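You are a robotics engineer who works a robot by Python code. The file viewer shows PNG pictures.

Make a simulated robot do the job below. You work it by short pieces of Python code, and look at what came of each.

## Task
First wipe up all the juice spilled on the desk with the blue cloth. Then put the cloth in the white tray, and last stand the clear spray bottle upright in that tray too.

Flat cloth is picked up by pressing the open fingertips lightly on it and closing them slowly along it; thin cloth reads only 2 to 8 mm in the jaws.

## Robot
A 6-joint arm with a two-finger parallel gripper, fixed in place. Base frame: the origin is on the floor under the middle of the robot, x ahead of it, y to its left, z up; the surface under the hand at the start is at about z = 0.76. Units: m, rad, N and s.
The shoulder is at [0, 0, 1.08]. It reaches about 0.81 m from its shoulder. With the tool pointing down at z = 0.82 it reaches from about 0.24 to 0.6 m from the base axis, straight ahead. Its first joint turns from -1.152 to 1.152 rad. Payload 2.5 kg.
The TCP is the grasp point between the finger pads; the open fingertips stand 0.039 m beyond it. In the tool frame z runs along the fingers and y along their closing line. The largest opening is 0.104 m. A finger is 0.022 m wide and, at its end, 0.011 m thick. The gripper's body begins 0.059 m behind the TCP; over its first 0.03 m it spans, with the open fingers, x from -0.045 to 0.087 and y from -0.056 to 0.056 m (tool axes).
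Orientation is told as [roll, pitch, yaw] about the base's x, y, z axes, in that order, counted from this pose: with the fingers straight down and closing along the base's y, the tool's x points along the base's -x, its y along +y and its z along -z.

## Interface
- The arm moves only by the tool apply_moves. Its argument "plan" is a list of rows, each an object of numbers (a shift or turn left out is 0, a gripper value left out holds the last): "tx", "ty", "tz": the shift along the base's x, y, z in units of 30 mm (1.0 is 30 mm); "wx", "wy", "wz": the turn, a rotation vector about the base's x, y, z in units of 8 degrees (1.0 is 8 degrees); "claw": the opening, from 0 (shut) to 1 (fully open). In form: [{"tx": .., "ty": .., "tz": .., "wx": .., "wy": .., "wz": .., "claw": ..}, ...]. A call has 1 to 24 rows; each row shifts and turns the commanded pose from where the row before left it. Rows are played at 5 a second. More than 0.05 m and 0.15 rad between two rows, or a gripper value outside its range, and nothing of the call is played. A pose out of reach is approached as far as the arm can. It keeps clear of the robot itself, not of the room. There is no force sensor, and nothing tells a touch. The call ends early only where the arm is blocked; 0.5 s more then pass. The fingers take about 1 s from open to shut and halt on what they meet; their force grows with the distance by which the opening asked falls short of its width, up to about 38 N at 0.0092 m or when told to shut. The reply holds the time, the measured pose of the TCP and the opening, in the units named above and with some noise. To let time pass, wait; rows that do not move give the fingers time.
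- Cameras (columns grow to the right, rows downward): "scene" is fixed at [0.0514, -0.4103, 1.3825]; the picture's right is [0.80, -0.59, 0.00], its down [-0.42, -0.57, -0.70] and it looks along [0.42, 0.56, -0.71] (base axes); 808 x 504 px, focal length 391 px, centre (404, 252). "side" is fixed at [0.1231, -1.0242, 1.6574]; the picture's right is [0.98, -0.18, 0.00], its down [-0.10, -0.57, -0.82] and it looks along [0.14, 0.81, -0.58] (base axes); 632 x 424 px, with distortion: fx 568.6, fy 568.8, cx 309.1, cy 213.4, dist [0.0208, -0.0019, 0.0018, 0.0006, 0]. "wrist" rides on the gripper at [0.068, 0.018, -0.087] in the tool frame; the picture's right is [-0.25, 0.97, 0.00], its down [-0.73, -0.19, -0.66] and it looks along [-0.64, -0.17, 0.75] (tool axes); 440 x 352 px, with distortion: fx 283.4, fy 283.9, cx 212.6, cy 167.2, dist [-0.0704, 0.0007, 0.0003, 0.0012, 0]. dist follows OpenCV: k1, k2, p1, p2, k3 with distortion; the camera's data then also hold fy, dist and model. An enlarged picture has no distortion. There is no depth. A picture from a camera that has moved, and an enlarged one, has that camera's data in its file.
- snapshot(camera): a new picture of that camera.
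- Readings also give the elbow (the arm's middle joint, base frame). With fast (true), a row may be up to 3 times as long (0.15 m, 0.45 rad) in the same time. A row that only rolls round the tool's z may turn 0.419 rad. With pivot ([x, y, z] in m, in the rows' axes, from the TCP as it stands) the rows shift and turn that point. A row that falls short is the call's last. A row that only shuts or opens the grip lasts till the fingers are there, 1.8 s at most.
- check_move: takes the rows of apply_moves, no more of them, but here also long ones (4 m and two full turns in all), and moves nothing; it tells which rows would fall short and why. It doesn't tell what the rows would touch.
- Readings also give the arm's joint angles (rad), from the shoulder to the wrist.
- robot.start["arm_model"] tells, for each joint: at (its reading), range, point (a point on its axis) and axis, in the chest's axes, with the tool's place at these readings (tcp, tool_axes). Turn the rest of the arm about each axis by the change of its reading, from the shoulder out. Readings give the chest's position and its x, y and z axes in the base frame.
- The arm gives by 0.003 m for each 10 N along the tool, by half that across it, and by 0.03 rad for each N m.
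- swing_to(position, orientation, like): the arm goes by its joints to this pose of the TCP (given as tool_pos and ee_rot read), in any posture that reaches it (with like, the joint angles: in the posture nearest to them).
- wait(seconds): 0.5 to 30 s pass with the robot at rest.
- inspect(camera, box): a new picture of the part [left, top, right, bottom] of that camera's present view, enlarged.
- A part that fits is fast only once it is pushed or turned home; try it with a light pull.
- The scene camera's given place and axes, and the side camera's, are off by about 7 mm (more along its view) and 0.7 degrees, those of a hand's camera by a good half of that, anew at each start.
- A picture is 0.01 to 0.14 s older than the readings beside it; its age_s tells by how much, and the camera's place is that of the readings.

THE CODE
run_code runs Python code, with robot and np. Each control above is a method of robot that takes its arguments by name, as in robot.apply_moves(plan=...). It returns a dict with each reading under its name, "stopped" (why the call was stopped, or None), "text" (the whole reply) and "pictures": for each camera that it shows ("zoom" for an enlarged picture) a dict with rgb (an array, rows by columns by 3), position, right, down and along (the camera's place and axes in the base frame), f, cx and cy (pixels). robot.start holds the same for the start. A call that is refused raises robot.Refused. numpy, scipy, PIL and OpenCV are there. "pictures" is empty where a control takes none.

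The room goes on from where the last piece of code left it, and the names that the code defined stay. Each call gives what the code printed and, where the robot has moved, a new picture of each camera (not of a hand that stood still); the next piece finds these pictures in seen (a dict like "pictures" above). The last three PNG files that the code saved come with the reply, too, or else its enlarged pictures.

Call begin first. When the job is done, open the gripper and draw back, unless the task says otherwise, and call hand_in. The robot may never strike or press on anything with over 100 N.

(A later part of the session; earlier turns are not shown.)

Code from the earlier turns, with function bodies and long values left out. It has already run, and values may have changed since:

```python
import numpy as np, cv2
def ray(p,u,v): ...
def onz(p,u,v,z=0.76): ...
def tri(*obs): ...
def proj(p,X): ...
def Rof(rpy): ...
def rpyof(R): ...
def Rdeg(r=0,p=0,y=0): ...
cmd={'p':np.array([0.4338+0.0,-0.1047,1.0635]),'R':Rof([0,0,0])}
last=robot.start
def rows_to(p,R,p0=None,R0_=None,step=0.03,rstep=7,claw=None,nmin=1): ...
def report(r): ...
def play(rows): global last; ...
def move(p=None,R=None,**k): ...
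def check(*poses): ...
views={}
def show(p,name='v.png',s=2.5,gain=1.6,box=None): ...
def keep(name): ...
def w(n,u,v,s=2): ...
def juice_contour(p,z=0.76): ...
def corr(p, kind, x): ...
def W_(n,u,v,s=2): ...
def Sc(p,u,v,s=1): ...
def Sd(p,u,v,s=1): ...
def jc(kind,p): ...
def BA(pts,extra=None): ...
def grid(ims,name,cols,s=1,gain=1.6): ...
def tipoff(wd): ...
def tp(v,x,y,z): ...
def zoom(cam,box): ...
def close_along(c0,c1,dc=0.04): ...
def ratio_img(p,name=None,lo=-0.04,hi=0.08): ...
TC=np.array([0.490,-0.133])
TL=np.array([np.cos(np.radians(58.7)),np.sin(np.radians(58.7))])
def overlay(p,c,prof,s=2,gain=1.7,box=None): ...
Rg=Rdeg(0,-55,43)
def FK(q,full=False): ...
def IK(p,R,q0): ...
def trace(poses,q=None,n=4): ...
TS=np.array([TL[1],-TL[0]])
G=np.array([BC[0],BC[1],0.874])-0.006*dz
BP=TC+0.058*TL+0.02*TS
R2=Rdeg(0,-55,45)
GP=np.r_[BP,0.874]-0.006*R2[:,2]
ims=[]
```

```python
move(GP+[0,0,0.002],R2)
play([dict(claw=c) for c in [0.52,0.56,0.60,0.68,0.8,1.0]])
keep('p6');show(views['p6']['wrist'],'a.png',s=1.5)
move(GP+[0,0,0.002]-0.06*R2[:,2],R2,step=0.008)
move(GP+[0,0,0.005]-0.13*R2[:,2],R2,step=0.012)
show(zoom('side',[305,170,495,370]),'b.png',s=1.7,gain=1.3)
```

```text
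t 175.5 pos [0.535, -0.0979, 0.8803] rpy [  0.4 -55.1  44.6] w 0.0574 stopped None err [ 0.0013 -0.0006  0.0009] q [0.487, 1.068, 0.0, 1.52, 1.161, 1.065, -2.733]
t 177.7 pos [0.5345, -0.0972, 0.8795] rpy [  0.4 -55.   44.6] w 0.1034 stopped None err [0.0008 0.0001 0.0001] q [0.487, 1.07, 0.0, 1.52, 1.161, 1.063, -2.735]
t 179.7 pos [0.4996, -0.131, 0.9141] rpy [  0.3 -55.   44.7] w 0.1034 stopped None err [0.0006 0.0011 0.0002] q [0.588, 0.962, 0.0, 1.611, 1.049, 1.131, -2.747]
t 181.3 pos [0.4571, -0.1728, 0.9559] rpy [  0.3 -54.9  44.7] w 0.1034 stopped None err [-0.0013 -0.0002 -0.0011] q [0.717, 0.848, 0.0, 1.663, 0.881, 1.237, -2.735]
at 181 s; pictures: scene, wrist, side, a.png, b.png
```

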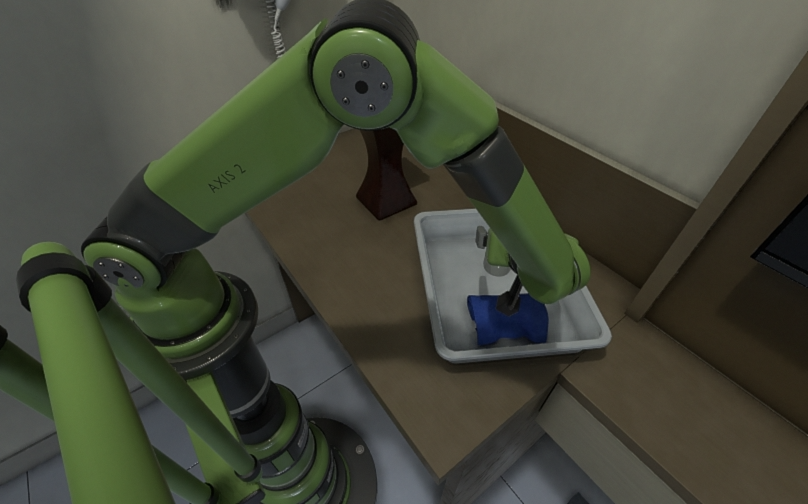

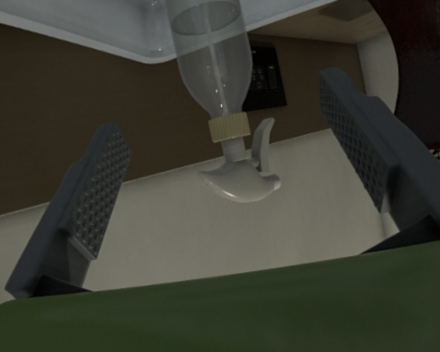

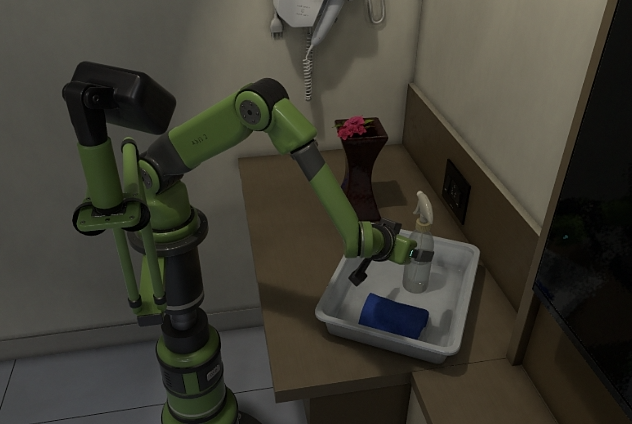

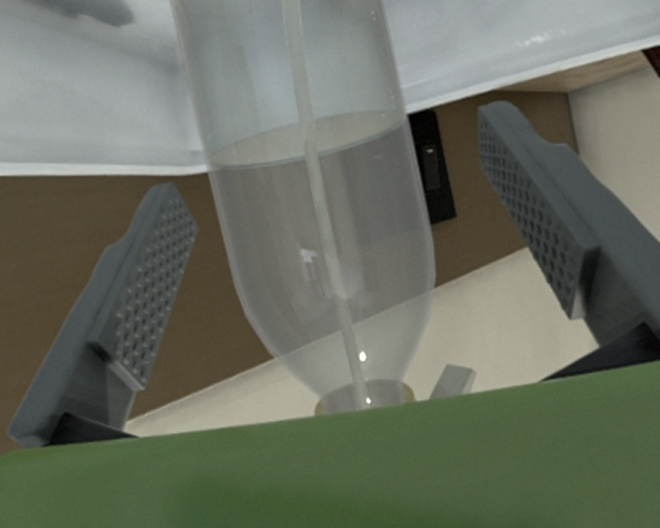

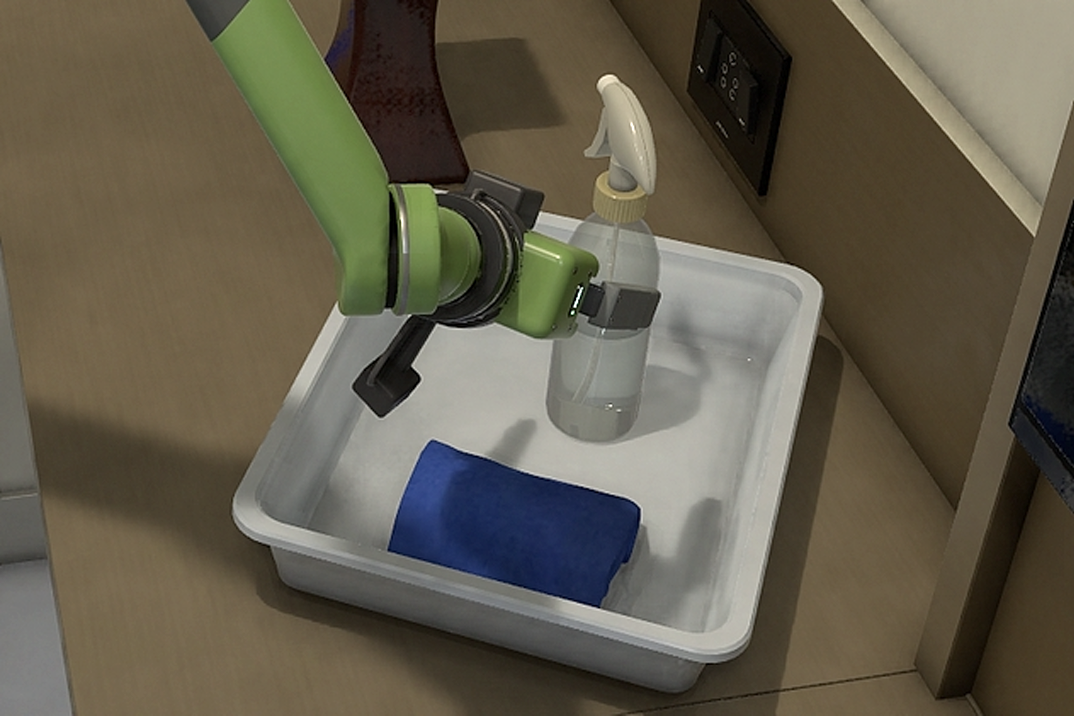

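```python
P1=([0.45,-0.15,1.04],Rdeg(0,-40,40));P2=([0.42,-0.06,1.11],Rdeg(0,0,35))
trace([P1,P2],n=3)
move(*P1,step=0.02,rstep=5);move(*P2,step=0.02,rstep=5)
robot.wait(seconds=2)
show(zoom('scene',[215,80,635,375]),'a.png',s=1.6,gain=1.4)
show(zoom('side',[230,110,500,400]),'b.png',s=1.9,gain=1.4)
a=zoom('scene',[220,150,420,300]);ratio_img(a,'ra.png')
```

```text
[ 0.456 -0.165  0.985] [ 0.68  0.73  0.    1.7   0.84  1.15 -2.57] 0.0
[ 0.453 -0.158  1.012] [ 0.64  0.63  0.    1.72  0.75  1.09 -2.38] 0.0
[ 0.45 -0.15  1.04] [ 0.6   0.54  0.    1.71  0.62  1.06 -2.17] 0.0
-
[ 0.44  -0.12   1.063] [ 0.45  0.44  0.    1.68  0.27  1.04 -1.72] 0.0
[ 0.43  -0.09   1.087] [ 0.3   0.4   0.    1.59 -0.11  1.21 -1.37] 0.0
[ 0.42 -0.06  1.11] [ 0.14  0.41  0.    1.45 -0.44  1.52 -1.19] 0.0
-
t 182.8 pos [0.4495, -0.1488, 1.0405] rpy [ -0.2 -39.9  40. ] w 0.1034 stopped None err [-0.0005  0.0012  0.0005] q [0.595, 0.536, 0.0, 1.723, 0.628, 1.047, -2.169]
t 185.3 pos [0.4213, -0.0602, 1.109] rpy [ 0.1  0.  35. ] w 0.1034 stopped None err [ 0.0013 -0.0002 -0.001 ] q [0.143, 0.417, 0.0, 1.449, -0.44, 1.518, -1.197]
at 187 s; pictures: scene, wrist, side, a.png, b.png, ra.png
```

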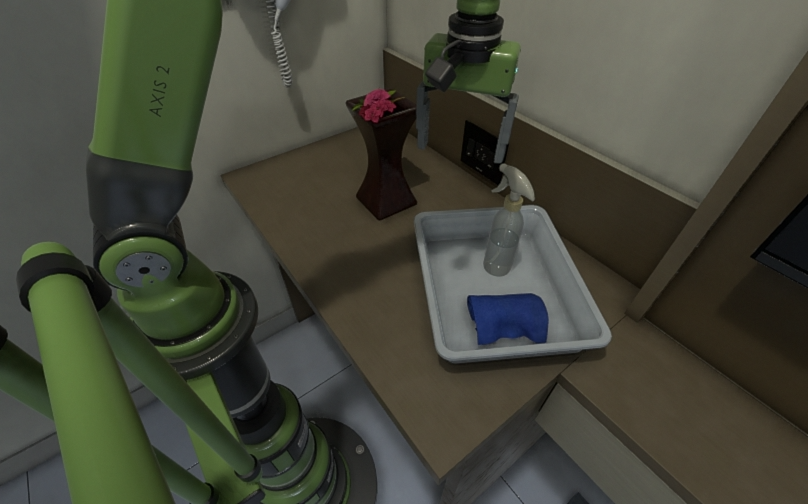

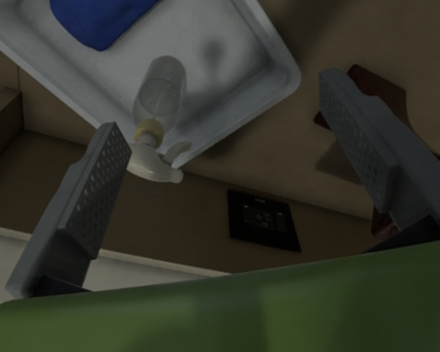

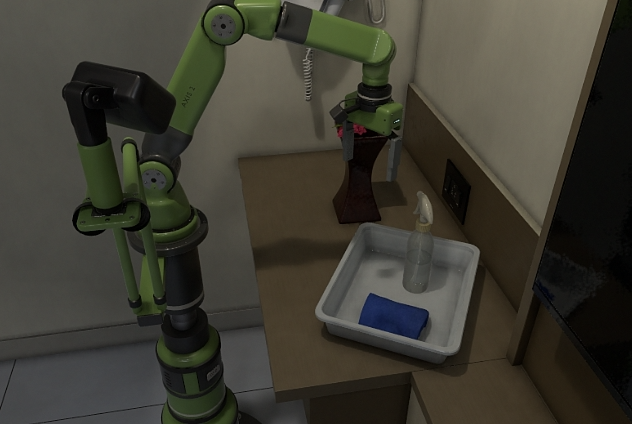

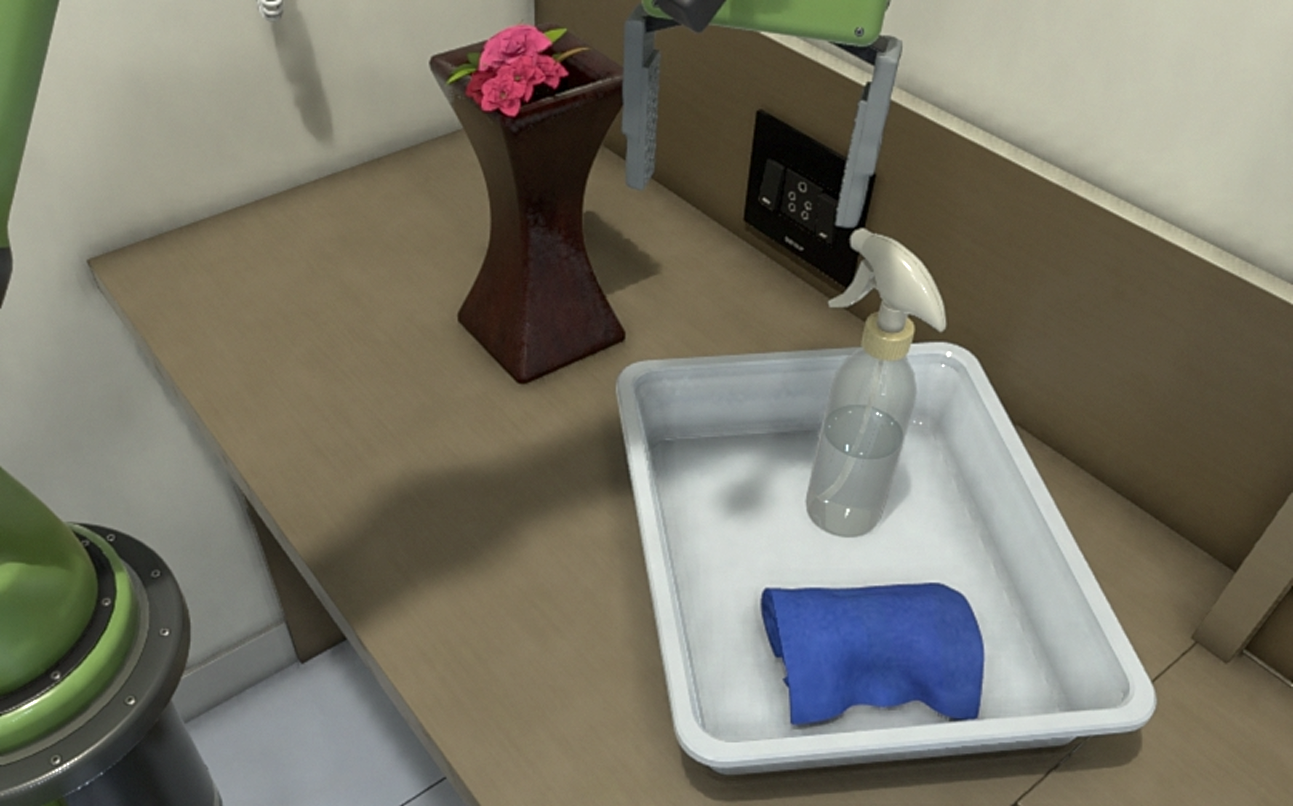

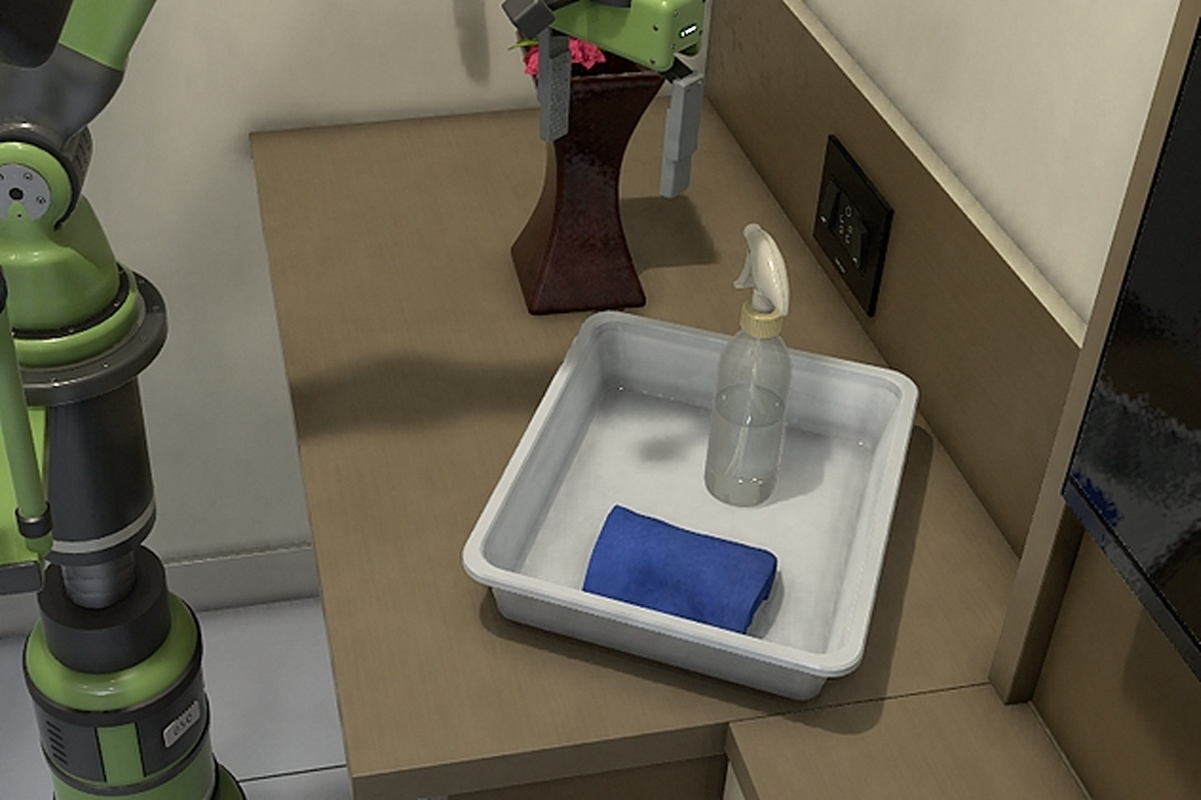

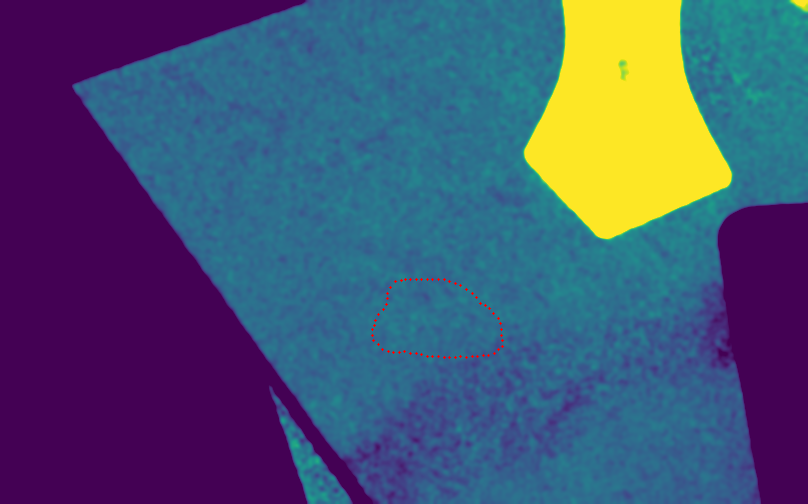

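Request:
hand_in()

```text
Handed in.
```

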